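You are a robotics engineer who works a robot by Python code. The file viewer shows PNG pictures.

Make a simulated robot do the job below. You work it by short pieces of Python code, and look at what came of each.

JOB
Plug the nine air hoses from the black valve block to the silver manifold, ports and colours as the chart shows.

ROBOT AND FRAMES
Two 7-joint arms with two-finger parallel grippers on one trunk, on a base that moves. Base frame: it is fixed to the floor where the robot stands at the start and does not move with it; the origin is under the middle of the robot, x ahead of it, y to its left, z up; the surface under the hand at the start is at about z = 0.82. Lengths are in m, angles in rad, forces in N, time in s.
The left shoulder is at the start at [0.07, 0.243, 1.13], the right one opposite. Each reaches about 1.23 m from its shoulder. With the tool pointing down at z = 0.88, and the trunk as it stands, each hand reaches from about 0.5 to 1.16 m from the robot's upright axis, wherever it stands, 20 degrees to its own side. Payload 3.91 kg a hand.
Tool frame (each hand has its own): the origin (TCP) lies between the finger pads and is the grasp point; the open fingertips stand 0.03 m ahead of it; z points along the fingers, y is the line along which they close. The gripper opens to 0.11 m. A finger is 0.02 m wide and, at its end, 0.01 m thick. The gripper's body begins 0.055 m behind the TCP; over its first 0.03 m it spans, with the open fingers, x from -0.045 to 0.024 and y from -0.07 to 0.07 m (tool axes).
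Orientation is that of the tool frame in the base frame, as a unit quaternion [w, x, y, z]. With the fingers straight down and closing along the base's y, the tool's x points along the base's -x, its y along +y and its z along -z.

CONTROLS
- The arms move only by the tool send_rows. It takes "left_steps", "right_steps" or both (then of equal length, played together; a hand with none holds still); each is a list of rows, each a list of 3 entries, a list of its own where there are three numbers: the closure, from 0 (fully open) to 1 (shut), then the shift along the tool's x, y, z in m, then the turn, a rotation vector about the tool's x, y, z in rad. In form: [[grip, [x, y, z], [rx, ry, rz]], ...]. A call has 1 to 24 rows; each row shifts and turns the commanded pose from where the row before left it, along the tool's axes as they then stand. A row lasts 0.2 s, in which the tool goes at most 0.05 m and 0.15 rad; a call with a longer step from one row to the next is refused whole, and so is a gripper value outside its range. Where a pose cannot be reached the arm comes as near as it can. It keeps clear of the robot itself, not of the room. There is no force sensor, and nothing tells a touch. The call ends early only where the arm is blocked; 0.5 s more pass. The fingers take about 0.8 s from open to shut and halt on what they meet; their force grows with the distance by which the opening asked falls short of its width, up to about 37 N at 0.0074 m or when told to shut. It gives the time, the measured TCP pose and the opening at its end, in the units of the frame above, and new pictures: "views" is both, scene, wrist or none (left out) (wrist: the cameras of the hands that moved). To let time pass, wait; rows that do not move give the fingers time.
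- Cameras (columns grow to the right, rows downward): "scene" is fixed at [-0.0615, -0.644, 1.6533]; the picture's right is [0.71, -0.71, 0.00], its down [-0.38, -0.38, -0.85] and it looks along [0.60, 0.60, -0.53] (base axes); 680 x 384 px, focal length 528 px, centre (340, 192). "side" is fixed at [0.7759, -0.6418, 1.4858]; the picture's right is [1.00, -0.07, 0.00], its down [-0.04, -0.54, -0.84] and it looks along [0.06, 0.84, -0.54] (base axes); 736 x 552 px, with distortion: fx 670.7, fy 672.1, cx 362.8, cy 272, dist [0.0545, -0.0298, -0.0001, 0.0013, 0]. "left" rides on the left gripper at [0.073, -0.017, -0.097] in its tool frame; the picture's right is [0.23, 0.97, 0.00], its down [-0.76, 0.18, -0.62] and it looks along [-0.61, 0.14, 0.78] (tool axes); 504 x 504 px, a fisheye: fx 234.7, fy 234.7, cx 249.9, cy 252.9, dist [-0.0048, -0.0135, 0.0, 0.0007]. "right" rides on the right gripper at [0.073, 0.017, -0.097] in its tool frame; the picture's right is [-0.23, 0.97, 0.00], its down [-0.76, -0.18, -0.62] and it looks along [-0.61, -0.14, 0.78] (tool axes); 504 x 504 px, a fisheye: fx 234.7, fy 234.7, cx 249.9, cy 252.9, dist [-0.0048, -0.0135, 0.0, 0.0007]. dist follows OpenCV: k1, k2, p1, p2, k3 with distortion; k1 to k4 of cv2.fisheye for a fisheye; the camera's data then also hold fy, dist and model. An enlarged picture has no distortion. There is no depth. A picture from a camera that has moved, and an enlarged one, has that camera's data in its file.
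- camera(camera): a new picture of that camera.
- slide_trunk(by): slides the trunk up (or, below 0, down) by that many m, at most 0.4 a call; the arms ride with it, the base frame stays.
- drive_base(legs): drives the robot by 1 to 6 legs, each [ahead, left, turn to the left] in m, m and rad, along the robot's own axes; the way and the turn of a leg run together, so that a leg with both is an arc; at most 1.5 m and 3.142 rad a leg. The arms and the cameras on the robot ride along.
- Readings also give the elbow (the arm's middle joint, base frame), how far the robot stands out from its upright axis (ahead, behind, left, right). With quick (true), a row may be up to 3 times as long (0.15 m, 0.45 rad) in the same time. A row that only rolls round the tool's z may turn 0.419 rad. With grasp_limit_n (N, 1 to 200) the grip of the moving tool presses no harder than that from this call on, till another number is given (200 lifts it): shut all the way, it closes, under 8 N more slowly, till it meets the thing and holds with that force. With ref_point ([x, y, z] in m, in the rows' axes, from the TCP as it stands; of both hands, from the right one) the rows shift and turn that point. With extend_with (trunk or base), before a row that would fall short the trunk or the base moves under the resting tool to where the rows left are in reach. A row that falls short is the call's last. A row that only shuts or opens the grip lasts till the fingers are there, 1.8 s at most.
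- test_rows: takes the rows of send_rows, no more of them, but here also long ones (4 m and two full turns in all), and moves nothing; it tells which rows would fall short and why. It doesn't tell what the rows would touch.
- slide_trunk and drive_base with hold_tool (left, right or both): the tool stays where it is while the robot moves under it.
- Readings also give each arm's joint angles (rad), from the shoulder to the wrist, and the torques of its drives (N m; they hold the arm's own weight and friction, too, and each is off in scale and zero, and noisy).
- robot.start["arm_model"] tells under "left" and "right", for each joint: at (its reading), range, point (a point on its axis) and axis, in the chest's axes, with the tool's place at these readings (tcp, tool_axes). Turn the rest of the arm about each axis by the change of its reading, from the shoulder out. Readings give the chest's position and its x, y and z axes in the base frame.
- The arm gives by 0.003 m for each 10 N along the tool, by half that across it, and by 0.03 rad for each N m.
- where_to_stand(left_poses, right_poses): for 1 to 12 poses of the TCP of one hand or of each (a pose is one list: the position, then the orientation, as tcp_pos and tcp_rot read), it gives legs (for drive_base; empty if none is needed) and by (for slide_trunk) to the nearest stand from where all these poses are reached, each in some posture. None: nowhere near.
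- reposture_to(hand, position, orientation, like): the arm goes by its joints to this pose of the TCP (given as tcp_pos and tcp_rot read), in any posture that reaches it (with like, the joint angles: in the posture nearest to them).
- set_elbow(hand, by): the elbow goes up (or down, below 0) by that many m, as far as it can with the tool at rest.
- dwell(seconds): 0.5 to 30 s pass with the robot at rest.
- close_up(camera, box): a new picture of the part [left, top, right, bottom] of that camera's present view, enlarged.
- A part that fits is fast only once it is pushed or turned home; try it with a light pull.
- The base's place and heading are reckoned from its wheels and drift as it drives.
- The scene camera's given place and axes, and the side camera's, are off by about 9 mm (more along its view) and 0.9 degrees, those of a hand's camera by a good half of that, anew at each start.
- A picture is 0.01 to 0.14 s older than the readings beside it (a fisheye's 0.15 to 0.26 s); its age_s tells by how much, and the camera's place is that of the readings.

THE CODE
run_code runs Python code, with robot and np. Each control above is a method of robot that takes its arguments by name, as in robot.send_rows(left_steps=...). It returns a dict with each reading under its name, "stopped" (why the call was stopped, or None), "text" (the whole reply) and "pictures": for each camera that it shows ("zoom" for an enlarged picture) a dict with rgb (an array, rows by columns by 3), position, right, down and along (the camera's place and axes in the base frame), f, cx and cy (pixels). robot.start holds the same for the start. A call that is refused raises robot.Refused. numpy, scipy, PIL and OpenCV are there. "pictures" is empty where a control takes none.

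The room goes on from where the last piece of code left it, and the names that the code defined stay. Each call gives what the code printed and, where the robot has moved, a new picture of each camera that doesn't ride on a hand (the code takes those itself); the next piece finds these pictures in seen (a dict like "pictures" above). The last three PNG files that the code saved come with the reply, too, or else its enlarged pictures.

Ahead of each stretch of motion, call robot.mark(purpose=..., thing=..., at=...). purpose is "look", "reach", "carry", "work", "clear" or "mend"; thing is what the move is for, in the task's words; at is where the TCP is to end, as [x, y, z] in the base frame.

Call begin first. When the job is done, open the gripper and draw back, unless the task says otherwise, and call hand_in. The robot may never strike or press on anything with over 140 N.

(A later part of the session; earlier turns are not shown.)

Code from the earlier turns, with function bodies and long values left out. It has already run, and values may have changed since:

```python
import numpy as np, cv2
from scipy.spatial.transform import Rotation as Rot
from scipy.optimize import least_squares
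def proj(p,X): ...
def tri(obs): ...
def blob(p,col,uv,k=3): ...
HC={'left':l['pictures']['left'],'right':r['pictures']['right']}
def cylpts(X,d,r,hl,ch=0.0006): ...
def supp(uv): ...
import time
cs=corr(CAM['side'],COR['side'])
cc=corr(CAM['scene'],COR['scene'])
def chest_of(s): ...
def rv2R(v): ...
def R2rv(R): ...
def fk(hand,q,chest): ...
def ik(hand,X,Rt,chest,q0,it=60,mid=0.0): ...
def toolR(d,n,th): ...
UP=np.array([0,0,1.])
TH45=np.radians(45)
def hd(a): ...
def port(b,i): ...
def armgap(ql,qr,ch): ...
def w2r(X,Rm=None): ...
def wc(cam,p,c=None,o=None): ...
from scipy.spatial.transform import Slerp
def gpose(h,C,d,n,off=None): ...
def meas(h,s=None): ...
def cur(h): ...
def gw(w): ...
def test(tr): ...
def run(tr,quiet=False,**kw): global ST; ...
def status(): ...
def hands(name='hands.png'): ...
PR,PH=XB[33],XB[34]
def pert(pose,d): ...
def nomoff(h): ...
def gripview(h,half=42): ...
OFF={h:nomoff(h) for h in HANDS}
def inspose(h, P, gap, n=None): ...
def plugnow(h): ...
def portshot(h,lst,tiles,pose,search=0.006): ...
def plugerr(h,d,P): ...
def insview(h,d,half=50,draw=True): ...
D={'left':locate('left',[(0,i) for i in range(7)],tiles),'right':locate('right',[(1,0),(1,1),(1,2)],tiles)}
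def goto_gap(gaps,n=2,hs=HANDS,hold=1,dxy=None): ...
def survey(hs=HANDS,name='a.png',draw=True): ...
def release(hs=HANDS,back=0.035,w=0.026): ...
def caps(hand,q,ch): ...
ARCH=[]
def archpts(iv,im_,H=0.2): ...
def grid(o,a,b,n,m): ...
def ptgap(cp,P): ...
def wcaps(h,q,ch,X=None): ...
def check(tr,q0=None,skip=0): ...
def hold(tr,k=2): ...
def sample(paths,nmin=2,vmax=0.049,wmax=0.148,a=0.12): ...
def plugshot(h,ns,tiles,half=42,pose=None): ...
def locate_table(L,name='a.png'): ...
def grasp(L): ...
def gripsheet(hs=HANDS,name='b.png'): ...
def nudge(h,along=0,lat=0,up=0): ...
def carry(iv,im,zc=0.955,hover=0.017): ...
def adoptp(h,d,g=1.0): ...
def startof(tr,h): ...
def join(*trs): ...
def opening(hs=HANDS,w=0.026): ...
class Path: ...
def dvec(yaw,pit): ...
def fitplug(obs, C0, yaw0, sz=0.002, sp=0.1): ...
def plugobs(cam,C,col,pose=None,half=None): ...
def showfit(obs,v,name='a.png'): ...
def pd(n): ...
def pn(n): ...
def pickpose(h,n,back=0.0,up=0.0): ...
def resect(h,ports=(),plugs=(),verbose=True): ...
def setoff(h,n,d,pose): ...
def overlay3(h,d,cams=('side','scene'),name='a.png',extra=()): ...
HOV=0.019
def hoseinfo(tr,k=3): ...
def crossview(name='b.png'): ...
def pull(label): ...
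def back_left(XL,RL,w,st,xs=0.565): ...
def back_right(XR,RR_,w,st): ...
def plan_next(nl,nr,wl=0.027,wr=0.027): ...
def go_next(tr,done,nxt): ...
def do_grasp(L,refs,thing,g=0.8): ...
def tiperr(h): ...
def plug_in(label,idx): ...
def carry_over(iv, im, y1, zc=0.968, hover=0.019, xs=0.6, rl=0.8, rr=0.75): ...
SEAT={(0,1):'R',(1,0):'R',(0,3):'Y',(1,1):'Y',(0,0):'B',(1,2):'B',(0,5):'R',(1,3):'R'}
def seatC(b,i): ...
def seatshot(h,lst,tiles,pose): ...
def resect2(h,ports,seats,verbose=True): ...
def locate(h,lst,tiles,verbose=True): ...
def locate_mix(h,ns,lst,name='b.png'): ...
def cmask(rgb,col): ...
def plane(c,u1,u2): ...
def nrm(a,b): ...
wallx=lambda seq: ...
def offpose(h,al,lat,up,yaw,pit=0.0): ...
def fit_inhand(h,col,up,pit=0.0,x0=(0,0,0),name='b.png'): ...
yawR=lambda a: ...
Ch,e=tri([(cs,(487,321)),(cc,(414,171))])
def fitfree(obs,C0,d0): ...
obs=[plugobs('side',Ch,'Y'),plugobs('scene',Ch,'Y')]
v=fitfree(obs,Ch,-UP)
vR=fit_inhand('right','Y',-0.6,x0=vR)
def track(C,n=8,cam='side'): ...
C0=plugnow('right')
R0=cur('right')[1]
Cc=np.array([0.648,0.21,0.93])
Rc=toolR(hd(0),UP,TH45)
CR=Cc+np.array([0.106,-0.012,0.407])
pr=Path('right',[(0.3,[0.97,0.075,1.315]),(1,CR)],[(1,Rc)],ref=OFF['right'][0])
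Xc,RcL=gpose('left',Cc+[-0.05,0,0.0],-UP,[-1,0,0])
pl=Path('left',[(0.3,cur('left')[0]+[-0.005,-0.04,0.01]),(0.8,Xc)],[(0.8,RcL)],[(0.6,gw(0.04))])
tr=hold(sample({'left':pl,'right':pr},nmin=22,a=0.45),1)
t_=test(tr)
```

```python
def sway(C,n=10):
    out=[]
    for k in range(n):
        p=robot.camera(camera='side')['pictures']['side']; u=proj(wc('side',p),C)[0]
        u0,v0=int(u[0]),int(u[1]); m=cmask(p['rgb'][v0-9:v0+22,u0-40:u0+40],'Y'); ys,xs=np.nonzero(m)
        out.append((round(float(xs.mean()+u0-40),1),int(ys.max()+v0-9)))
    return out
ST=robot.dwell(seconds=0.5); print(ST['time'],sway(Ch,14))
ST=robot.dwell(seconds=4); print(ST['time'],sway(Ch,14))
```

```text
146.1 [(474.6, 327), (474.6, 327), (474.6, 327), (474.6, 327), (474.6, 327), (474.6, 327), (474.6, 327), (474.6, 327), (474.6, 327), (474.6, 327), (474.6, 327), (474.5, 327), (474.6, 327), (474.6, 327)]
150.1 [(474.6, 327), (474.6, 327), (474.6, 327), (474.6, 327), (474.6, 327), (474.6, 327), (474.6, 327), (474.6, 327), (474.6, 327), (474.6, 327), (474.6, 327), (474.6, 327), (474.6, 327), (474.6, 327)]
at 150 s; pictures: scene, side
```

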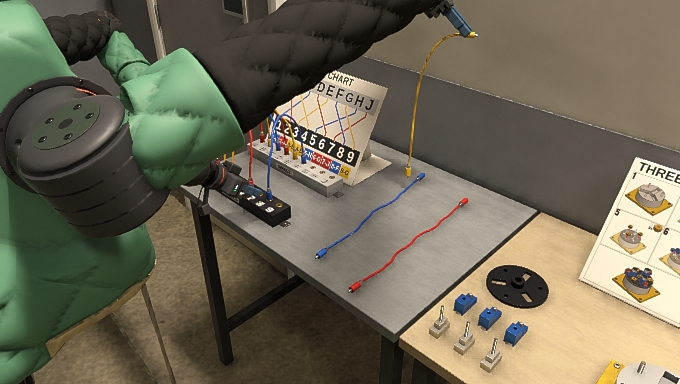

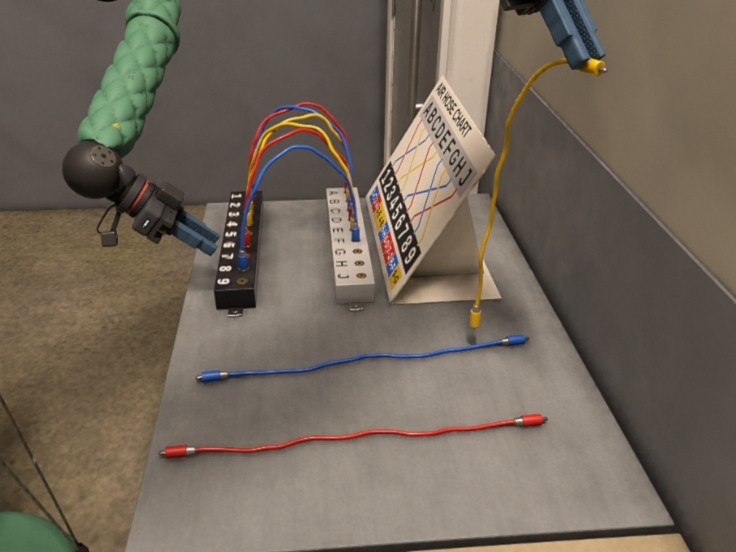

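```python
Ch,e=tri([(cs,(474.6,318)),(cc,(407.5,171))])
obs=[plugobs('side',Ch,'Y'),plugobs('scene',Ch,'Y')]
v=fitfree(obs,Ch,-UP); showfit(obs,v,'b.png')
rel=v[:3]-plugnow('right'); R0=cur('right')[1]; Rc=toolR(hd(0),UP,TH45); rel2=Rc@R0.T@rel; ax2=Rc@R0.T@dvec(v[3],v[4]); print(rel,rel2,ax2)
```

```text
plug [1.0042 0.1629 0.874 ] axis [ 0.004 -0.029 -1.   ] rms 1.07
[-0.0559  0.1081 -0.406 ] [-0.1216  0.0056 -0.406 ] [ 0.0274 -0.0115 -0.9996]
at 150 s; pictures: b.png
```

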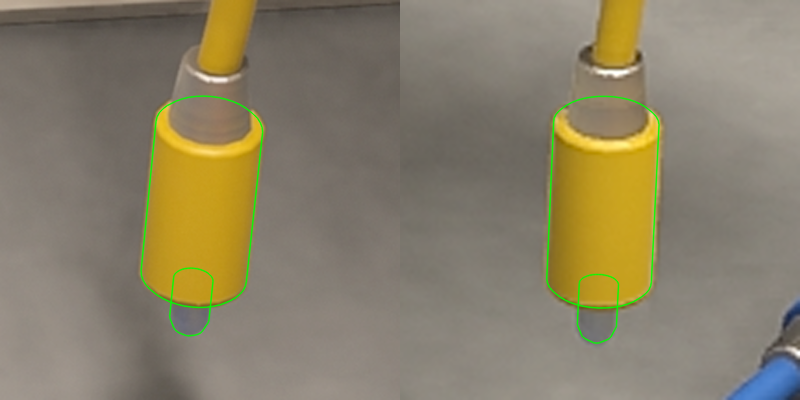

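```python
Cc=np.array([0.655,0.21,0.925]); CR=Cc-rel2
pr=Path('right',[(0.3,[0.975,0.085,1.312]),(1,CR)],[(1,Rc)],ref=OFF['right'][0])
Xc,RcL=gpose('left',Cc+[-0.045,0,0.0],-UP,[-1,0,0])
pl=Path('left',[(0.3,cur('left')[0]+[-0.003,-0.04,0.008]),(0.85,Xc)],[(0.8,RcL)],[(0.6,gw(0.036))])
tr=hold(sample({'left':pl,'right':pr},nmin=22,a=0.45),2); check(tr); t_=test(tr)
if 'every row' in t_['text']:
    robot.mark(purpose='carry',thing='yellow air hose for 9-G, its hanging plug to the left hand',at=[float(v) for v in tr['right'][-1][0]])
    run(tr); hands(); print(sway(Cc,10))
```

```text
rows 24 {'arms': (0.3, 2, 4, 21), 'left chart': (0.299, 6, 0), 'left blocks': (0.105, 6, 0), 'left arches': (0.098, 7, 0), 'right chart': (0.265, 7, 0), 'right blocks': (0.496, 7, 0), 'right arches': (0.346, 4, 21)} margins {'left': (0.12, 4, 0), 'right': (0.38, 6, 0)}
   end {'left': ([1.33, 0.55, -2.04, 2.31, 0.17, -1.63, 1.99], [0.56, 0.67, 1.22]), 'right': ([2.13, 0.45, -1.89, 2.06, -1.96, 1.31, 1.7], [0.53, -0.28, 1.61])}
every row is in reach
t=155.7 left tcp [0.5877 0.2093 0.94  ] d(mm) [ 0.8 -0.7 -1.6] drot [ 0.005 -0.003  0.003] w 0.0361 q [1.33, 0.55, -2.05, 2.33, 0.17, -1.66, 1.99]
t=155.7 right tcp [0.7552 0.2046 1.3548] d(mm) [ 2.1 -0.4  1.3] drot [-0.     0.001  0.   ] w 0.0132 q [2.14, 0.45, -1.88, 2.07, -1.96, 1.32, 1.7]
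[(240.5, 291), (240.6, 291), (240.5, 291), (240.6, 291), (240.6, 291), (240.5, 291), (240.5, 291), (240.5, 291), (240.5, 291), (240.6, 291)]
at 156 s; pictures: scene, side, hands.png
```

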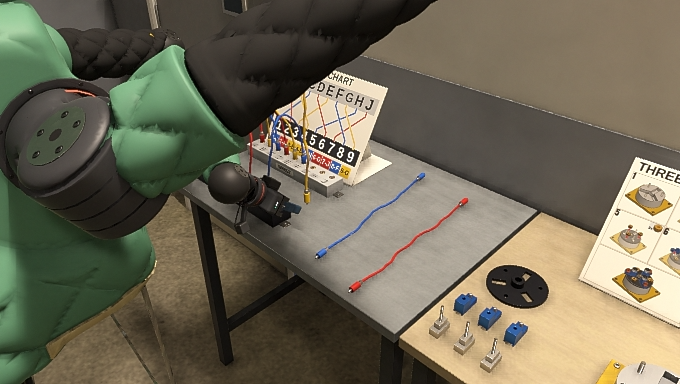

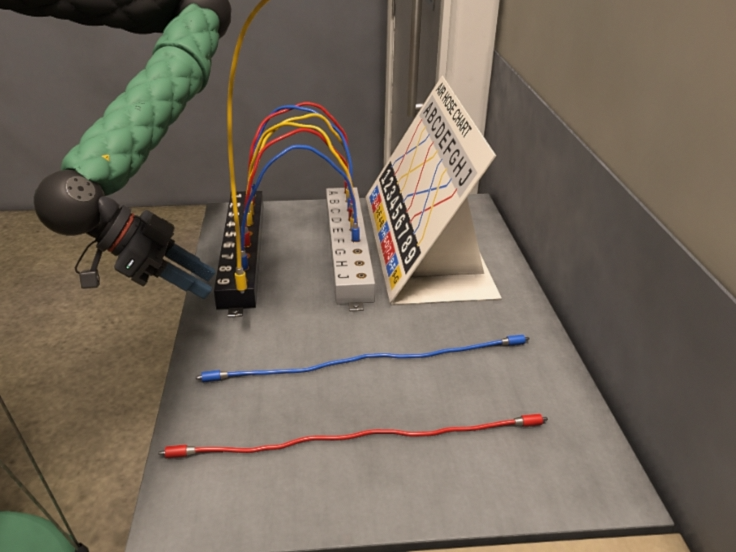

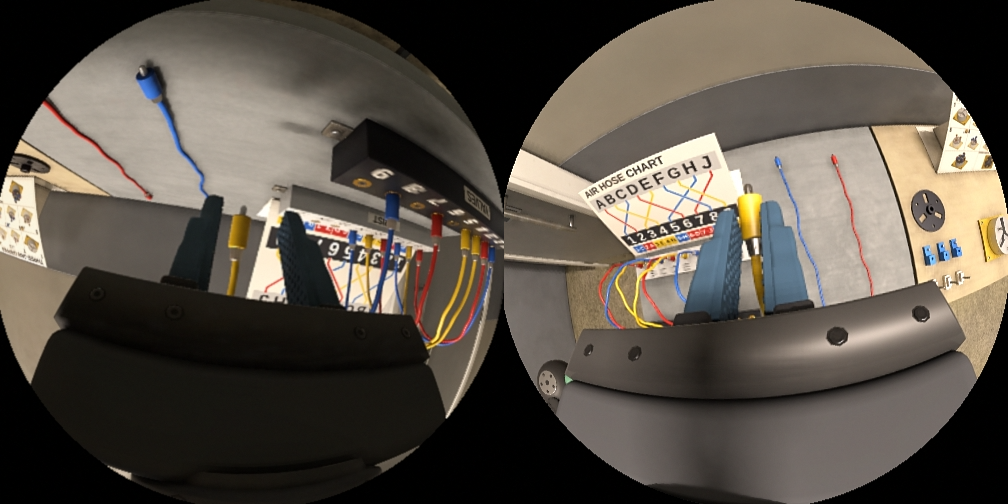

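```python
tiles=[]; D['left']=locate('left',[(0,8),(0,7),(0,5)],tiles)
o=plugshot('left',['B3n'],[]); print('with B3n'); resect('left',portshot('left',[(0,8)],[],pert(cur('left'),D['left']),0.002),o)
Ch,e=tri([(cs,(241,281)),(cc,(307,197))]); print(Ch,e)
def regionobs(cam,C,d,col,pose=None,grow=0.0025):
    q,_,s=plugobs(cam,C,col,pose); reg=np.zeros(q['rgb'].shape[:2],np.uint8)
    cv2.fillConvexPoly(reg,cv2.convexHull(np.round(proj(q,cylpts(C,d,PR+grow,PH+grow))).astype(np.int32)),1)
    pp=dict(q); pp['rgb']=q['rgb']*reg[...,None]; return q,blob(pp,col,proj(q,C)[0],k=5),s
pose=pert(cur('left'),D['left']); v=np.r_[Ch,0,-np.pi/2]
for g_ in (0.004,0.002,0.001):
    obs=[regionobs(c,v[:3],dvec(v[3],v[4]),'Y',pose,g_) for c in ('side','scene','left')]; v=fitfree(obs,v[:3],-UP)
showfit(obs,v,'b.png')
```

```text
left true-cmd: rot [ 0.0048 -0.0028  0.003 ] mm [-0.5 -0.7 -1.1] res [-0.5, 0.5, -0.1, -0.2, -0.2, -0.7, -0.5, -0.1, 0.3, -0.1, -0.3, -0.8, -0.7, -0.7]
with B3n
left true-cmd: rot [ 0.0051 -0.0023  0.0019] mm [-0.9 -0.9 -0.9] rms 0.77
[0.6554 0.2079 0.9267] [0.0005 0.0005]
plug [0.6552 0.2083 0.9265] axis [ 0.009 -0.008 -1.   ] rms 1.20
plug [0.6552 0.2083 0.9264] axis [ 0.013 -0.007 -1.   ] rms 1.07
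plug [0.6551 0.2083 0.9265] axis [ 0.011 -0.006 -1.   ] rms 0.95
at 156 s; pictures: b.png
```

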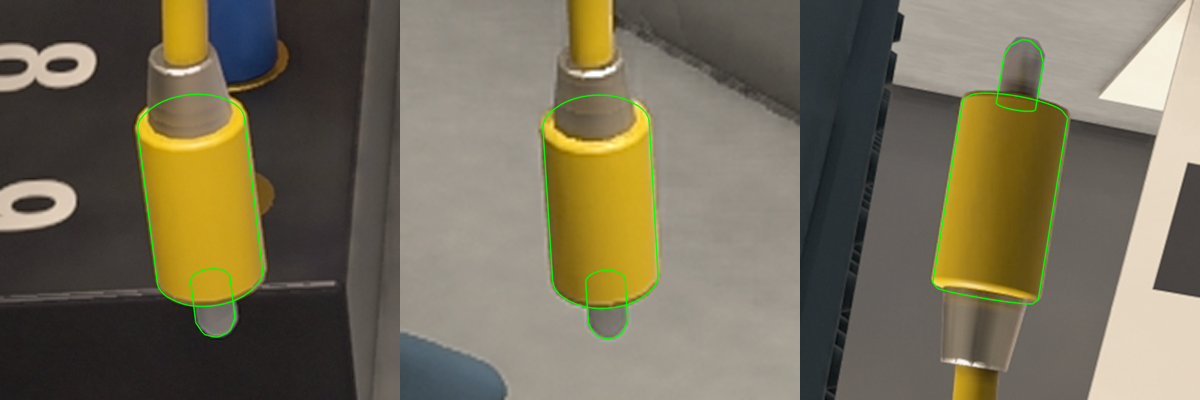

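```python
OFF['left']=offpose('left',0.3,0,1.0,0); adoptp('left',D['left'],0.8)
Cg=v[:3].copy(); dg=dvec(v[3],v[4]); ng=np.array([-1.,0,0]); ng-=dg*(ng@dg); ng/=np.linalg.norm(ng)
Xg,Rg=gpose('left',Cg,dg,ng,OFF['left'][0]); X0=cur('left')[0]
tr=hold(sample({'left':Path('left',[(0.5,np.r_[(X0[0]+Xg[0])/2,Xg[1:]]),(1,Xg)],[(0.5,Rg)])},nmin=4,a=0.3),1)
tr['left']+=[(Xg,Rg,gw(0.02)),(Xg,Rg,1.0),(Xg,Rg,1.0),(Xg,Rg,1.0)]
robot.mark(purpose='reach',thing='hanging plug of the yellow air hose for 9-G',at=[float(v_) for v_ in Xg])
run(tr)
tiles=[]; D['left']=locate('left',[(0,8),(0,7),(0,5)],tiles)
X,Rm=pert(cur('left'),D['left']); c=Rm.T@(Cg-X); c0,a0=nomoff('left'); upL=(c-c0)@np.array([a0[2],0,-a0[0]])*1000; print('up',upL)
vL=fit_inhand('left','Y',upL); overlay3('left',D['left'])
```

```text
t=158.3 left tcp [0.6351 0.209  0.942 ] d(mm) [ 2.3  0.6 -1.2] drot [ 0.006 -0.007  0.005] w 0.0135 q [1.36, 0.56, -2.02, 2.26, 0.19, -1.57, 1.96]
t=158.3 right tcp [0.755  0.2055 1.3545] d(mm) [1.9 0.5 1. ] drot [-0.     0.001  0.   ] w 0.0132 q [2.14, 0.45, -1.88, 2.07, -1.95, 1.32, 1.7]
left true-cmd: rot [ 0.0057 -0.0073  0.0048] mm [ 0.3  1.  -0.3] res [-0.3, 0.2, 0.4, 0.1, -0.0, -0.3, -0.3, -0.2, 0.2, 0.0, -0.2, -0.2, -0.3, -0.3]
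up 1.473394434263482
left along 0.9 lat -12.1 yaw 133.4 deg [ 46.3  43.    4.5 -16.2  -7.3  -0.3   9.6  16.4  24.9]
at 158 s; pictures: scene, side, a.png
```

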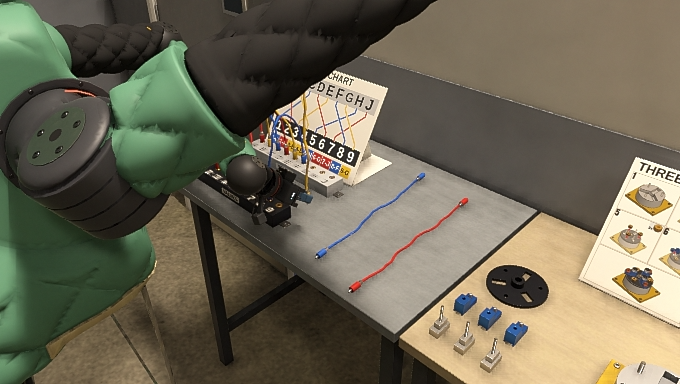

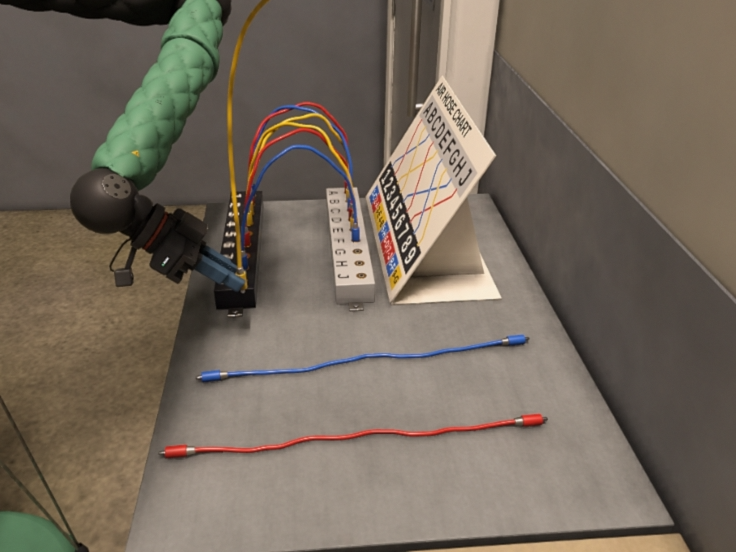

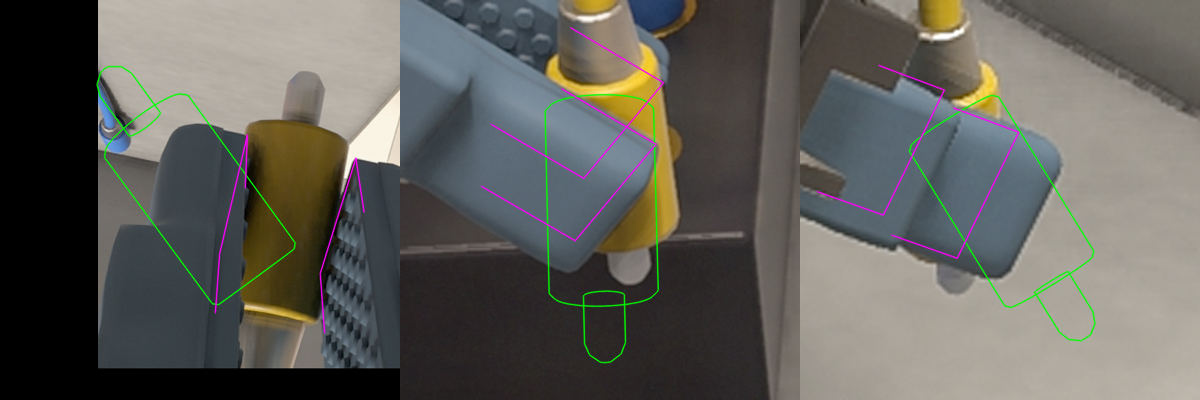

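```python
setoffv=lambda h,C,d,pose:(pose[1].T@(C-pose[0]),pose[1].T@d)
c,a=setoffv('left',Cg,dg,pert(cur('left'),D['left'])); c[1]=0; a[1]=0; OFF['left']=(c,a/np.linalg.norm(a))
n0=np.array([a0[2],0,-a0[0]]); print((c-c0)@a0*1000,(c-c0)@n0*1000,OFF['left'][1]@n0)
overlay3('left',D['left'])
```

```text
0.10571437977597589 1.473394434263482 0.007358566906334661
at 158 s; pictures: a.png
```

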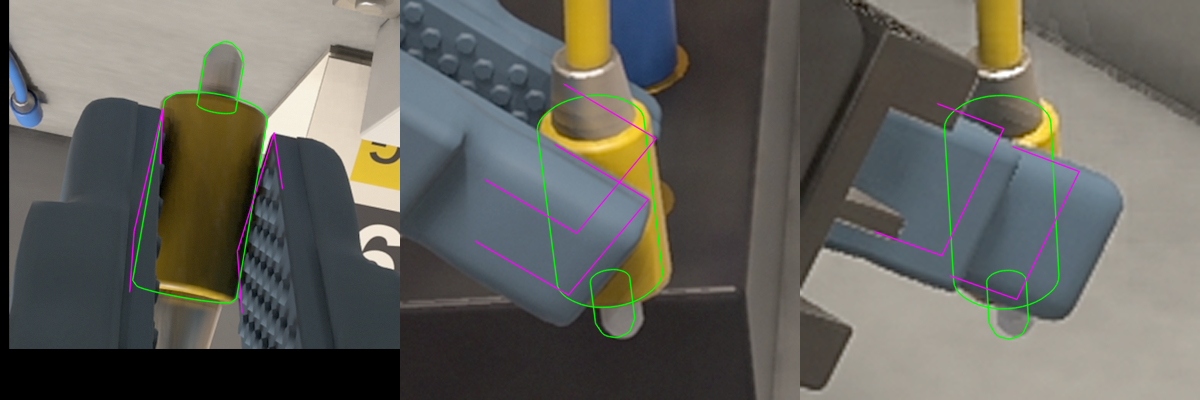

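```python
OFF['left']=offpose('left',0.1,-0.1,1.1,0,-0.012)
OFF['right']=offpose('right',vR[0],vR[1],-0.9,vR[2])
TG={'left':port(0,8),'right':port(1,6)}
L0,R0=plugnow('left'),plugnow('right'); Le,Re=TG['left']+(PH+HOV)*UP,TG['right']+(PH+HOV)*UP
pl=Path('left',[(0.45,[0.648,0.225,0.93]),(0.85,Le+[0,-0.012,0.025]),(1,Le)],[(0.6,inspose('left',TG['left'],HOV)[1])],ref=OFF['left'][0])
pr=Path('right',[(0.25,[0.825,0.215,1.22]),(0.55,[0.85,0.26,1.07]),(0.85,Re+[0,-0.025,0.05]),(1,Re)],[(0.8,inspose('right',TG['right'],HOV)[1])],ref=OFF['right'][0])
tr=hold(sample({'left':pl,'right':pr},a=0.1)); check(tr); t_=test(tr); hoseinfo(tr)
```

```text
rows 20 {'arms': (0.124, 6, 4, 17), 'left chart': (0.251, 6, 17), 'left blocks': (0.073, 6, 17), 'left arches': (0.058, 4, 17), 'right chart': (0.046, 4, 17), 'right blocks': (0.067, 5, 17), 'right arches': (0.066, 7, 17)} margins {'left': (0.2, 4, 14), 'right': (0.47, 4, 0)}
   end {'left': ([1.35, 0.76, -2.12, 2.28, 0.09, -1.41, 1.94], [0.5, 0.76, 1.24]), 'right': ([1.25, 0.28, -1.67, 1.37, -1.37, 0.65, 2.41], [0.6, -0.19, 1.18])}
every row is in reach
0 [0.655 0.208 0.927] [0.78  0.204 1.324] 0.417 [ 0.02 -0.01 -1.  ] [ 1.   -0.05 -0.02]
3 [0.652 0.211 0.929] [0.814 0.21  1.256] 0.364 [ 0.02 -0.   -1.  ] [ 0.93 -0.24 -0.29]
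6 [0.65  0.218 0.93 ] [0.835 0.223 1.177] 0.309 [ 0.01 -0.   -1.  ] [ 0.75 -0.34 -0.57]
9 [0.647 0.231 0.93 ] [0.849 0.251 1.092] 0.26 [ 0. -0. -1.] [ 0.49 -0.32 -0.81]
12 [0.645 0.265 0.926] [0.847 0.301 1.015] 0.224 [-0.  0. -1.] [ 0.21 -0.18 -0.96]
15 [0.644 0.3   0.916] [0.842 0.37  0.938] 0.212 [-0.  0. -1.] [-0.  0. -1.]
18 [0.644 0.311 0.892] [0.842 0.393 0.892] 0.215 [-0.  0. -1.] [-0.  0. -1.]
at 158 s; pictures: scene, side
```

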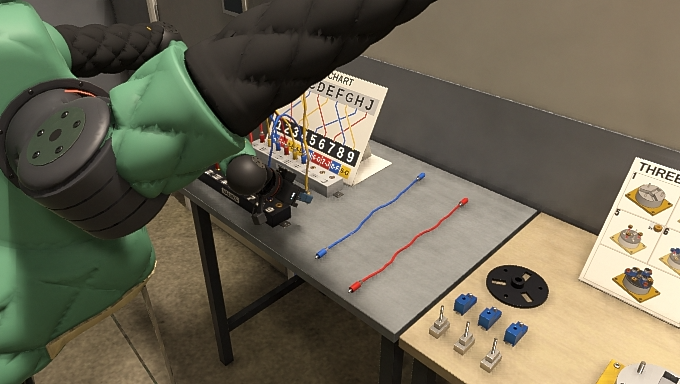

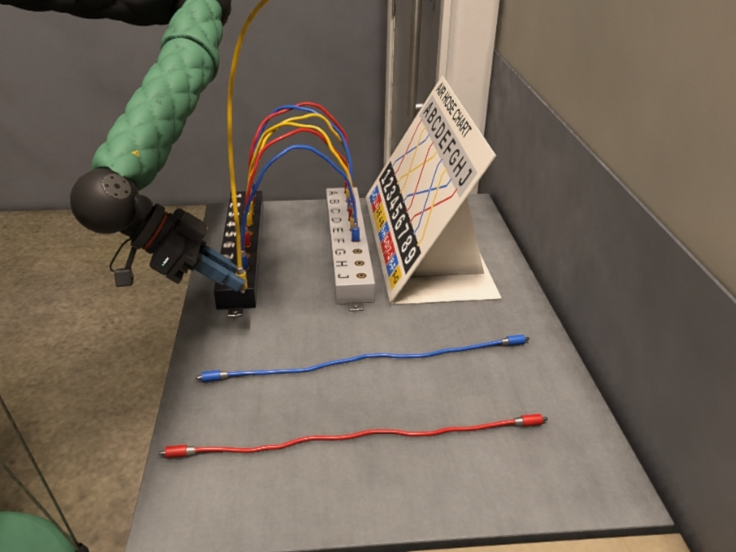

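```python
robot.mark(purpose='carry',thing='yellow air hose to valve port 9 and manifold port G',at=[float(v_) for v_ in inspose('left',TG['left'],0)[0]])
run(tr)
LST={'left':[(0,i) for i in (4,5,6,7,8)],'right':[(1,6),(1,7),(1,8),(0,5)]}
survey(); crossview()
```

```text
t=163.6 left tcp [0.6251 0.3115 0.9096] d(mm) [3.4 0.8 0.7] drot [ 0.003 -0.004  0.004] w 0.0135 q [1.36, 0.76, -2.12, 2.3, 0.08, -1.43, 1.95]
t=163.6 right tcp [0.8436 0.3715 0.9163] d(mm) [1.4 1.2 0.8] drot [-0.001  0.001 -0.003] w 0.0132 q [1.26, 0.3, -1.68, 1.4, -1.38, 0.63, 2.44]
left true-cmd: rot [ 0.0007 -0.0041  0.004 ] mm [0.9 1.4 0.8] res [-0.2, 0.1, -0.2, -0.1, -0.6, 0.6, 0.5, -0.1, -0.5, -1.4, -1.4, -1.4, 0.1, -0.1, 0.0, -0.7, -0.8, -0.8]
left tip-port mm [ 1.1  1.5 10.9] shoulder gap 19.9 axis [ 0.004  0.001 -1.   ]
right true-cmd: rot [-0.0013  0.0004 -0.0017] mm [-0.4  1.2  1. ] res [0.3, -0.0, -0.1, -0.1, -0.3, 0.3, 0.2, 0.1, -0.1, -0.2, -0.2, -0.4]
right tip-port mm [-0.4  1.1 11. ] shoulder gap 20.0 axis [-0.    -0.001 -1.   ]
at 164 s; pictures: scene, side, a.png, b.png
```

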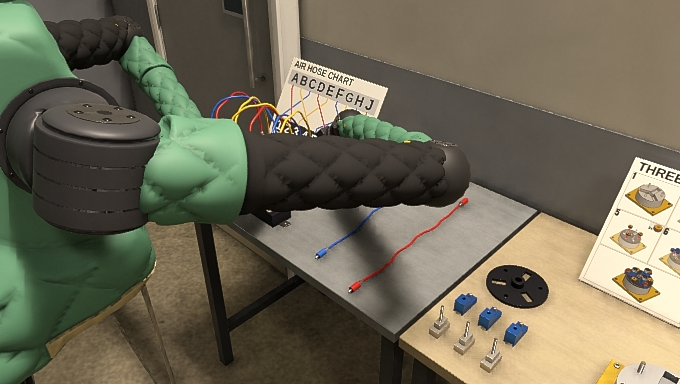

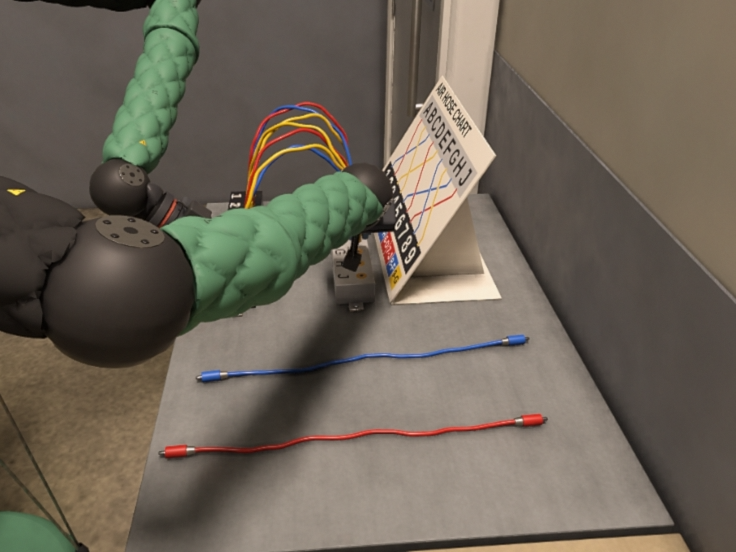

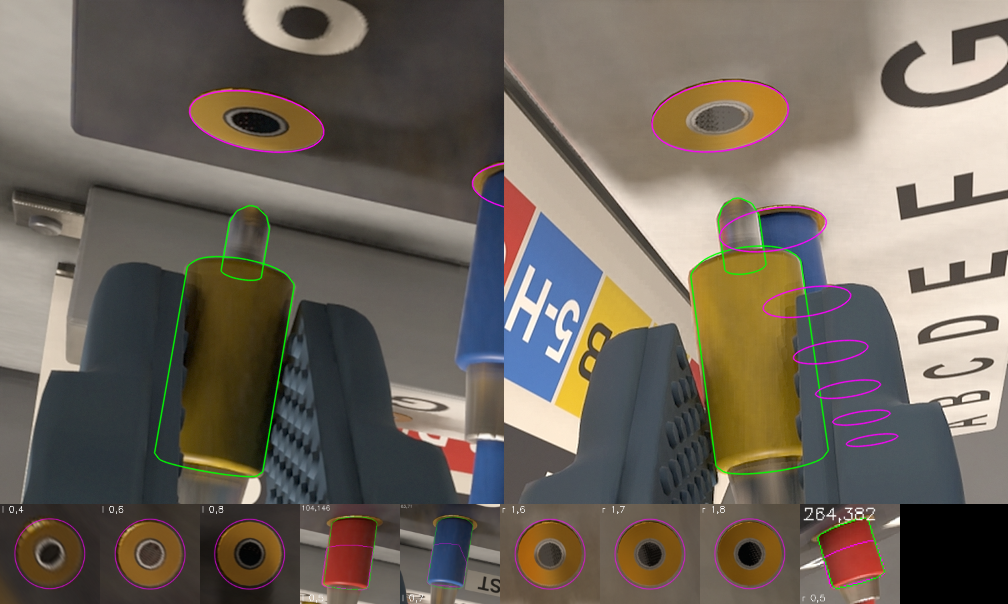

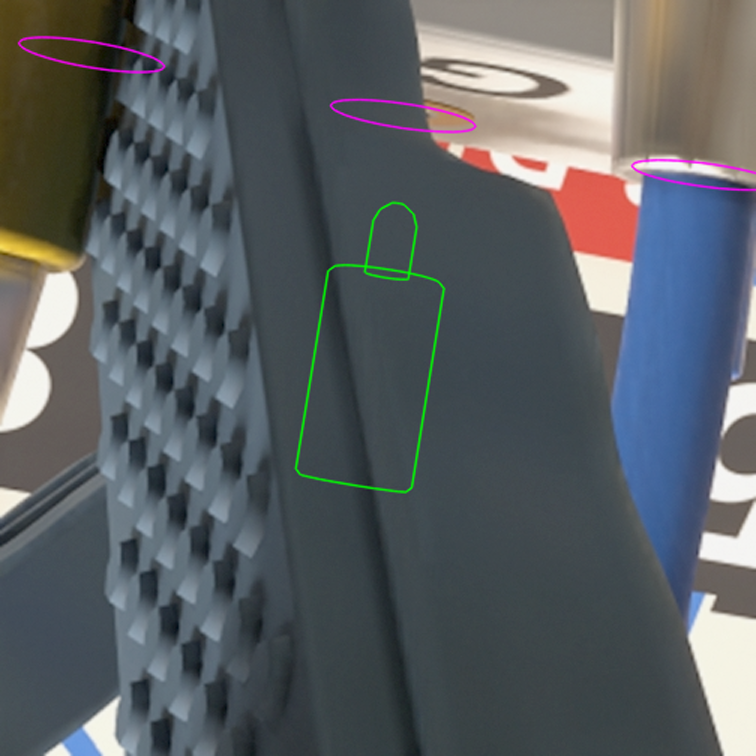

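```python
print('holds:',plug_in('yellow plugs in ports 9 and G',{'left':8,'right':6}))
```

```text
t=164.7 left tcp [0.6223 0.309  0.8998] d(mm) [ 0.6 -1.7 -0.6] drot [ 0.003 -0.004  0.004] w 0.0135 q [1.34, 0.76, -2.12, 2.29, 0.06, -1.44, 1.95]
t=164.7 right tcp [0.8428 0.3691 0.9076] d(mm) [ 0.6 -1.2  0.6] drot [-0.001  0.001 -0.003] w 0.0132 q [1.25, 0.29, -1.68, 1.4, -1.38, 0.63, 2.43]
left true-cmd: rot [ 0.0022 -0.004   0.0038] mm [-1.  -1.  -0.7] res [-0.1, -0.3, -0.5, 0.5, 0.5, 0.1, -0.3, -1.0, -1.1, -1.2, -0.1, -0.3, 0.1, 0.0, -0.1, -0.1]
left tip-port mm [-0.9 -0.8  0.9] shoulder gap 9.9 axis [ 0.004  0.002 -1.   ]
right true-cmd: rot [-0.0014  0.0003 -0.0023] mm [-0.1 -0.5  0.2] res [0.0, -0.2, -0.1, 0.4, 0.2, 0.0, -0.2, -0.3, -0.2, -0.4]
right tip-port mm [-0.1 -0.5  1.7] shoulder gap 10.7 axis [-0.    -0.001 -1.   ]
t=166.2 left tcp [0.6222 0.3099 0.8887] d(mm) [ 0.5 -0.8  5.3] drot [ 0.002 -0.015  0.005] w 0.0135 q [1.32, 0.75, -2.13, 2.26, 0.04, -1.42, 1.96]
t=166.2 right tcp [0.8428 0.37   0.8962] d(mm) [ 0.6 -0.3  6.2] drot [ 0.011 -0.001  0.001] w 0.0132 q [1.22, 0.29, -1.67, 1.36, -1.36, 0.62, 2.38]
left true-cmd: rot [ 0.002  -0.0144  0.0057] mm [-2.4 -2.4  5.9] res [-0.5, -0.2, 6.1, 1.6, 0.6, -0.0, -0.8, -2.0, -2.3, -2.1, -9.3, -9.0, -7.4, 1.4, 2.5, 0.3]
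left tip-port mm [-1.9 -2.2 -9.3] shoulder gap -0.3 axis [ 0.014  0.002 -1.   ]
right true-cmd: rot [ 0.0105 -0.001   0.0015] mm [-0.1 -1.1  5.8] res [-0.1, -0.1, 0.0, 0.1, 0.3, 0.2, 0.1, 0.1, -0.0, -0.3]
right tip-port mm [-0.1 -0.7 -9.4] shoulder gap -0.4 axis [ 0.001  0.011 -1.   ]
t=167.1 left tcp [0.6226 0.3094 0.8902] d(mm) [ 0.9 -1.3 -1.4] drot [0.001 0.005 0.003] w 0.0135 q [1.32, 0.75, -2.12, 2.27, 0.06, -1.42, 1.96]
t=167.1 right tcp [0.843  0.3704 0.8966] d(mm) [ 0.8  0.1 -1.6] drot [-0.001  0.005  0.002] w 0.0132 q [1.24, 0.29, -1.68, 1.38, -1.37, 0.63, 2.4]
left true-cmd: rot [0.001  0.0049 0.003 ] mm [-2.  -2.4 -1.7] res [-0.5, -0.0, 5.3, 1.1, 0.6, -0.2, -0.9, -1.7, -2.1, -2.1, -10.3, -11.9, -11.6, 1.0, 1.9, 0.1]
left tip-port mm [-2.2 -2.2 -9.2] shoulder gap -0.2 axis [-0.005  0.001 -1.   ]
right true-cmd: rot [-0.0012  0.0046  0.0019] mm [ 0.1 -0.8 -2.1] res [-0.3, 0.0, 0.3, -0.1, 0.2, 0.2, 0.1, 0.0, 0.0, -0.2]
right tip-port mm [-0.2 -0.9 -9.4] shoulder gap -0.4 axis [-0.005 -0.001 -1.   ]
holds: True
at 167 s; pictures: scene, side, a1.png, a2.png, a.png
```

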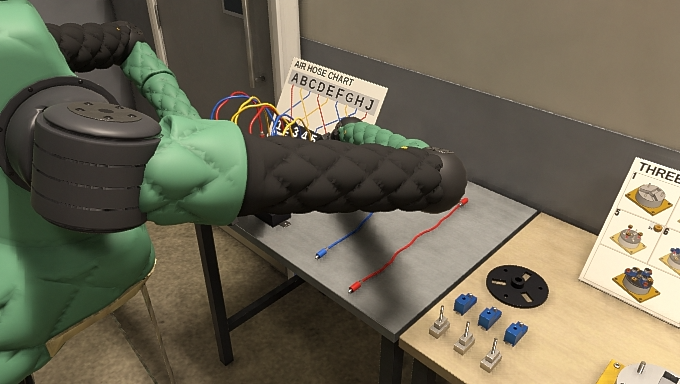

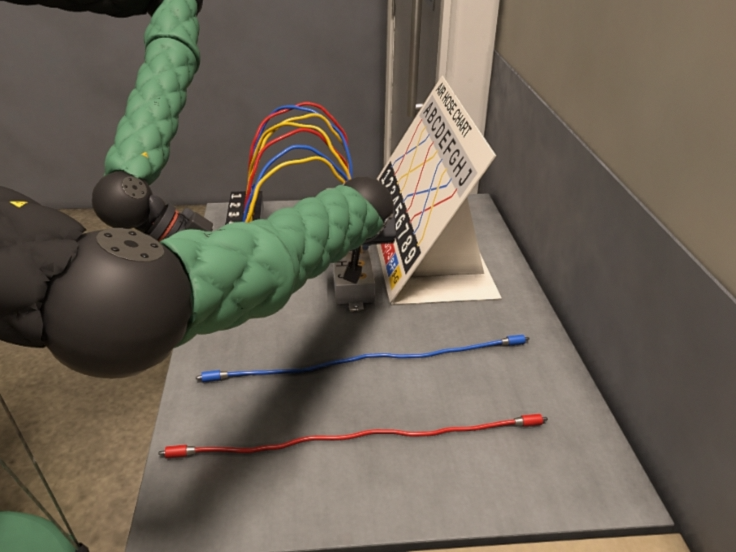

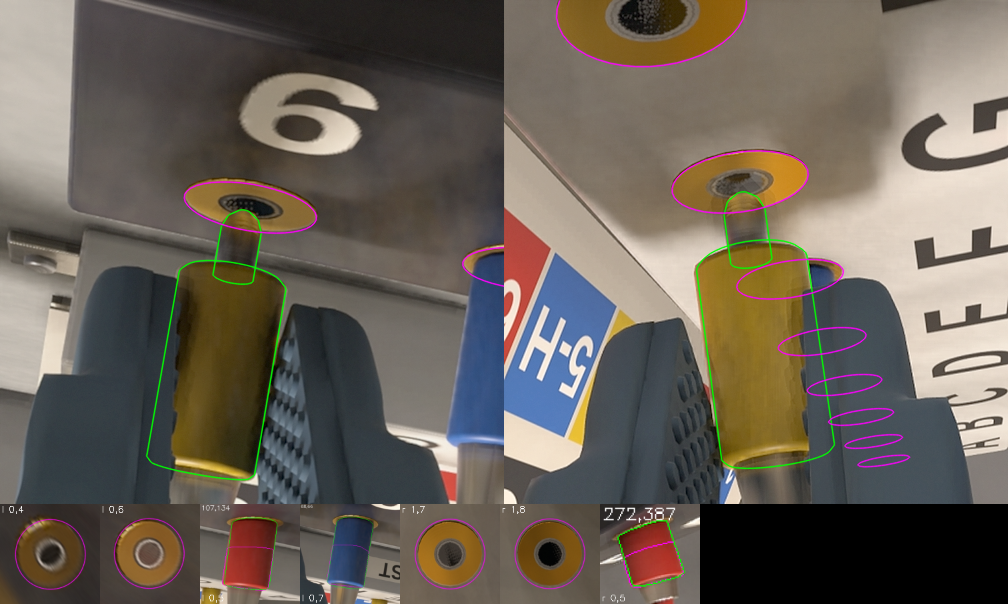

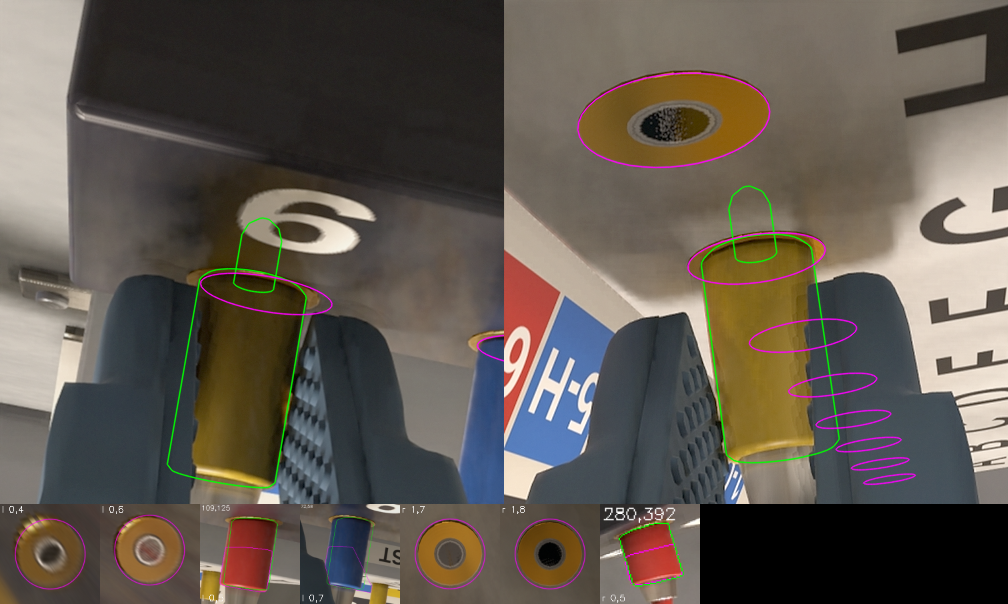

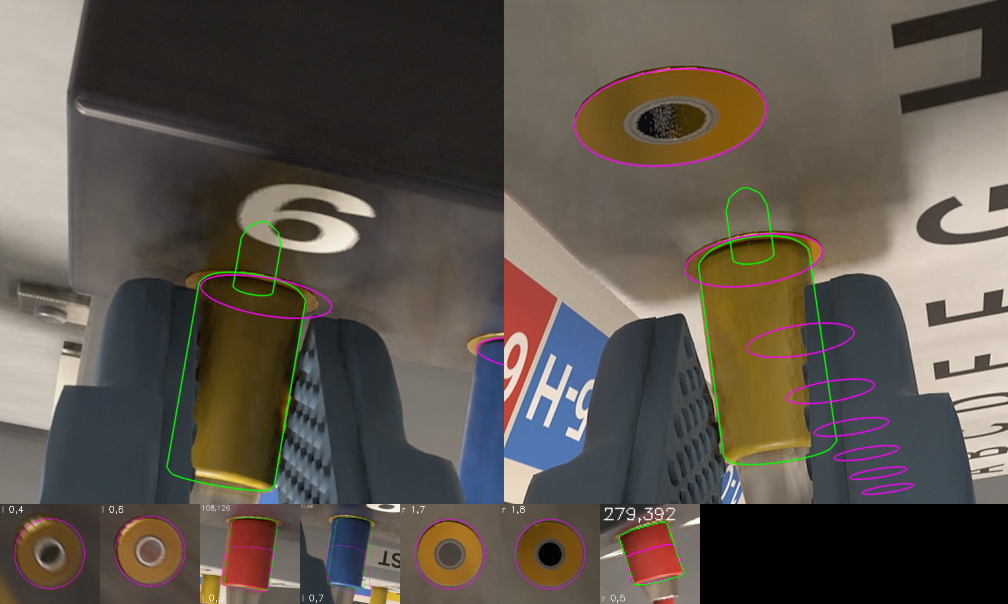

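```python
LST['left']=[(0,4),(0,5),(0,6)]; survey(('left',))
ARCH.append(archpts(8,6)); SEAT.update({(0,8):'Y',(1,6):'Y'})
def plan_next(nl,nr,wl=0.027,wr=0.027,rl=(0.3,1.0)):
    op=opening(); XL,RL=pickpose('left',nl,-0.012,0.035); XR,RR_=pickpose('right',nr,0.0,0.03)
    X0,R0,_=op['left'][-1]; X1=X0-0.04*R0[:,2]
    pl=Path('left',[(0.12,X1),(0.35,[0.565,X0[1]-0.3*(X0[1]-XL[1]),0.945]),(0.68,[0.56,XL[1]+0.2*(X0[1]-XL[1]),0.95]),(0.9,XL+[-0.014,0.005,0.025]),(1,XL)],[(0.14,R0),(1,RL)],[(0.3,gw(wl))],start=op['left'][-1])
    X0,R0,_=op['right'][-1]; X1=X0-0.04*R0[:,2]
    pr=Path('right',[(0.1,X1),(0.3,[0.85,min(X0[1]-0.11,0.23),0.955]),(0.6,[0.94,XR[1]+0.1*(X0[1]-XR[1]),0.965]),(0.88,XR+[-0.015,0.0,0.03]),(1,XR)],[(0.14,R0),(0.95,RR_)],[(0.3,gw(wr))],start=op['right'][-1])
    tr=join(op,hold(sample({'left':pl,'right':pr},a=0.1)))
    qq=check(tr); t_=test(tr); check({'left':[(*pickpose('left',nl),0)],'right':[(*pickpose('right',nr),0)]},qq)
    return tr,'every row' in t_['text']
tr,ok=plan_next('B3n','B3f')
```

```text
left true-cmd: rot [0.0005 0.0047 0.0027] mm [-0.3 -0.2 -2.2] res [-0.2, -0.0, -0.2, 0.3, 0.3, -0.2, -0.7, -0.9, -1.1, -1.2]
left tip-port mm [-0.5 -0.1 -9.6] shoulder gap -0.6 axis [-0.005  0.    -1.   ]
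rows 23 {'arms': (0.058, 3, 2, 20), 'left chart': (0.236, 2, 20), 'left blocks': (0.054, 6, 0), 'left arches': (-0.004, 2, 20), 'right chart': (0.037, 4, 0), 'right blocks': (0.052, 5, 0), 'right arches': (0.029, 7, 0)} margins {'left': (0.14, 4, 5), 'right': (0.44, 3, 19)}
   end {'left': ([1.22, 0.39, -1.72, 1.64, 1.91, -1.46, 1.31], [0.58, 0.58, 1.17]), 'right': ([1.47, 0.23, -2.13, 1.16, -2.41, 0.65, 1.52], [0.63, -0.17, 1.28])}
every row is in reach
rows 1 {'arms': (0.051, 3, 2, 0), 'left chart': (0.213, 2, 0), 'left blocks': (0.098, 4, 0), 'left arches': (-0.028, 2, 0), 'right chart': (0.059, 4, 0), 'right blocks': (0.131, 4, 0), 'right arches': (0.214, 4, 0)} margins {'left': (0.56, 6, 0), 'right': (0.42, 5, 0)}
   end {'left': ([1.19, 0.37, -1.74, 1.57, 1.89, -1.45, 1.26], [0.58, 0.57, 1.15]), 'right': ([1.43, 0.22, -2.13, 1.11, -2.44, 0.63, 1.53], [0.63, -0.16, 1.26])}
at 167 s; pictures: scene, side, a.png
```

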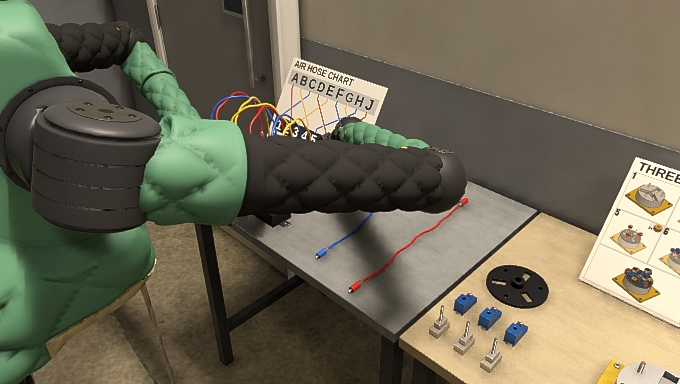

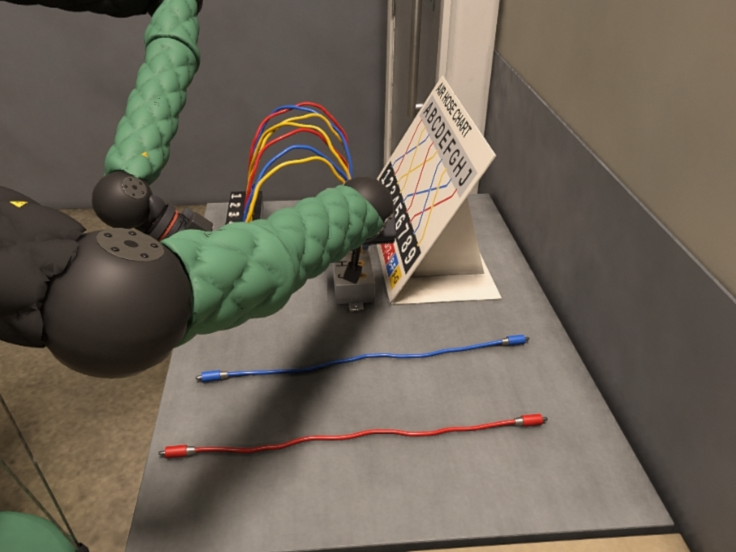

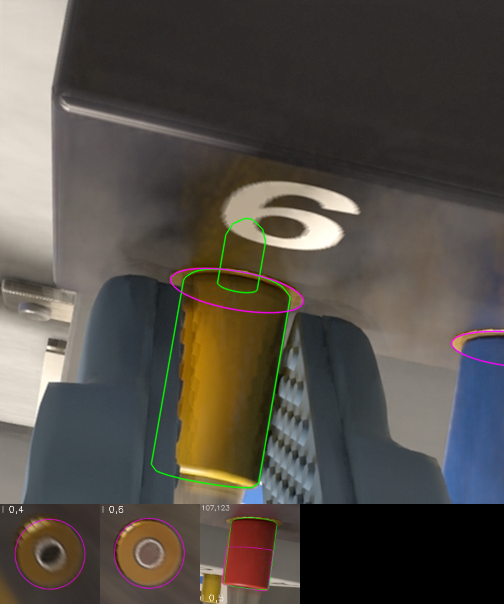

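```python
def elbow_to(h,q,z,pose):
    ch=chest_of(ST); q=np.array(q,float)
    for k in range(60):
        x_,R_,P,A=fk(h,q,ch); J=np.vstack([np.cross(A,x_-P).T,A.T]); n=np.linalg.svd(J)[2][-1]
        dz=np.cross(A[:3],P[3]-P[:3])[:,2]@n[:3]
        if abs(z-P[3][2])<0.002: break
        q,_=ik(h,*w2r(*pose),ch,q+n*np.clip((z-P[3][2])/dz,-0.1,0.1))
    return q
ch=chest_of(ST); P_=pickpose('left','B3n'); q0,_=ik('left',*w2r(*P_),ch,[1.19,0.37,-1.74,1.57,1.89,-1.45,1.26])
qr,_=ik('right',*w2r(*pickpose('right','B3f')),ch,[1.43,0.22,-2.13,1.11,-2.44,0.63,1.53])
for z in (1.2,1.25,1.3,1.34,1.38):
    q=elbow_to('left',q0,z,P_); print(z,q.round(2),np.round(ptgap(wcaps('left',q,ch),np.vstack(ARCH)),3),np.round(armgap(q,qr,ch),3))
q=np.array(ST['left_joint angles'])
for i,(X,Rm,g) in enumerate(tr['left']):
    q,_=ik('left',*w2r(X,Rm),ch,q)
    if i>11: print(i,X.round(3),np.round(ptgap(wcaps('left',q,ch)[:6],np.vstack(ARCH)),3),fk('left',q,ch)[2][3].round(2))
```

```text
1.2 [ 1.3   0.34 -1.89  1.57  2.01 -1.34  1.22] [-0.011  2.   ] [0.05 3.   2.  ]
1.25 [ 1.41  0.3  -2.05  1.57  2.14 -1.24  1.16] [0.012 2.   ] [0.05 3.   2.  ]
1.3 [ 1.52  0.24 -2.2   1.57  2.29 -1.13  1.07] [0.037 2.   ] [0.05 3.   2.  ]
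1.34 [ 1.6   0.17 -2.34  1.57  2.44 -1.05  0.98] [0.061 2.   ] [0.05 3.   2.  ]
1.38 [ 1.68  0.08 -2.48  1.57  2.62 -0.98  0.86] [0.086 2.   ] [0.05 3.   2.  ]
12 [0.56 0.17 0.95] [0.119 4.   ] [0.58 0.66 1.25]
13 [0.56  0.156 0.95 ] [0.124 4.   ] [0.58 0.65 1.25]
14 [0.562 0.145 0.948] [0.113 2.   ] [0.58 0.64 1.24]
15 [0.572 0.134 0.941] [0.093 2.   ] [0.58 0.63 1.23]
16 [0.585 0.126 0.929] [0.07 2.  ] [0.59 0.62 1.22]
17 [0.598 0.119 0.916] [0.047 2.   ] [0.59 0.6  1.2 ]
18 [0.607 0.115 0.904] [0.025 2.   ] [0.59 0.59 1.19]
19 [0.614 0.113 0.892] [0.004 2.   ] [0.58 0.58 1.17]
20 [0.616 0.112 0.886] [-0.004  2.   ] [0.58 0.58 1.17]
21 [0.616 0.112 0.886] [-0.004  2.   ] [0.58 0.58 1.17]
22 [0.616 0.112 0.886] [-0.004  2.   ] [0.58 0.58 1.17]
at 167 s; pictures: none, as the robot has not moved
```

```python
def staged_next(nl,nr,done,nxt,zel=1.375):
    op=opening(); XL,RL=pickpose('left',nl,-0.012,0.035); XR,RR_=pickpose('right',nr,0.0,0.03)
    X0,R0,_=op['left'][-1]; X1=X0-0.04*R0[:,2]; Xw=XL+[-0.045,0.02,0.055]; Rw=Slerp([0,1],Rot.from_matrix([R0,RL]))(0.78).as_matrix()
    pl=Path('left',[(0.12,X1),(0.4,[0.565,X0[1]-0.35*(X0[1]-XL[1]),0.945]),(1,Xw)],[(0.14,R0),(1,Rw)],[(0.3,gw(0.027))],start=op['left'][-1])
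    X0,R0,_=op['right'][-1]; X1=X0-0.04*R0[:,2]
    pr=Path('right',[(0.1,X1),(0.3,[0.85,min(X0[1]-0.11,0.23),0.955]),(0.6,[0.94,XR[1]+0.1*(X0[1]-XR[1]),0.965]),(0.88,XR+[-0.015,0.0,0.03]),(1,XR)],[(0.14,R0),(0.95,RR_)],[(0.3,gw(0.027))],start=op['right'][-1])
    tr=join(op,sample({'left':pl,'right':pr},a=0.1)); check(tr); return tr,'every row' in test(tr)['text'],(XL,RL)
tr,ok,(XL,RL)=staged_next('B3n','B3f',None,None)
if ok:
    go_next(tr,'yellow air hose 9-G','both plugs of the blue air hose for 5-H')
    ST=robot.set_elbow(hand='left',by=float(1.375-ST['left_elbow'][2])); HC['left']=HC['right']=None; print(ST['left_elbow']); status()
    tr=hold(sample({'left':Path('left',[(1,XL)],[(1,RL)])},nmin=4,a=0.3)); qq=check(tr); t_=test(tr); check({'left':[(*pickpose('left','B3n'),0)]},qq)
```

```text
rows 21 {'arms': (0.124, 6, 4, 0), 'left chart': (0.246, 6, 0), 'left blocks': (0.054, 6, 0), 'left arches': (0.046, 7, 0), 'right chart': (0.037, 4, 0), 'right blocks': (0.052, 5, 0), 'right arches': (0.029, 7, 0)} margins {'left': (0.14, 4, 5), 'right': (0.44, 3, 19)}
   end {'left': ([1.32, 0.47, -1.75, 1.96, 1.61, -1.36, 1.56], [0.58, 0.63, 1.22]), 'right': ([1.47, 0.23, -2.13, 1.16, -2.41, 0.65, 1.52], [0.63, -0.17, 1.28])}
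every row is in reach
t=173.1 left tcp [0.5749 0.1318 0.9411] d(mm) [ 3.8 -0.4 -0.2] drot [ 0.    -0.    -0.003] w 0.0266 q [1.33, 0.48, -1.75, 1.98, 1.6, -1.37, 1.58]
t=173.1 right tcp [1.0566 0.1601 0.8796] d(mm) [ 2.2 -1.6 -0.6] drot [0.002 0.001 0.002] w 0.0263 q [1.48, 0.25, -2.12, 1.2, -2.44, 0.67, 1.53]
[0.6152, 0.5722, 1.3695]
t=174.7 left tcp [0.5748 0.1314 0.9413] d(mm) [ 3.7 -0.8 -0. ] drot [ 0.    -0.    -0.003] w 0.0266 q [1.66, 0.36, -2.12, 1.98, 1.83, -1.03, 1.53]
t=174.7 right tcp [1.0567 0.1598 0.8797] d(mm) [ 2.3 -1.9 -0.5] drot [0.002 0.001 0.002] w 0.0263 q [1.49, 0.25, -2.12, 1.21, -2.43, 0.68, 1.53]
rows 6 {'arms': (0.059, 3, 2, 3), 'left chart': (0.24, 2, 3), 'left blocks': (0.117, 4, 3), 'left arches': (0.038, 2, 3)} margins {'left': (0.46, 3, 0), 'right': (9,)}
   end {'left': ([1.46, 0.32, -2.04, 1.65, 2.16, -1.23, 1.2], [0.62, 0.55, 1.27])}
every row is in reach
rows 1 {'arms': (0.064, 3, 2, 0), 'left chart': (0.217, 2, 0), 'left blocks': (0.098, 4, 0), 'left arches': (0.012, 2, 0)} margins {'left': (0.51, 3, 0), 'right': (9,)}
   end {'left': ([1.42, 0.3, -2.05, 1.58, 2.15, -1.23, 1.16], [0.62, 0.54, 1.25])}
at 175 s; pictures: scene, side
```

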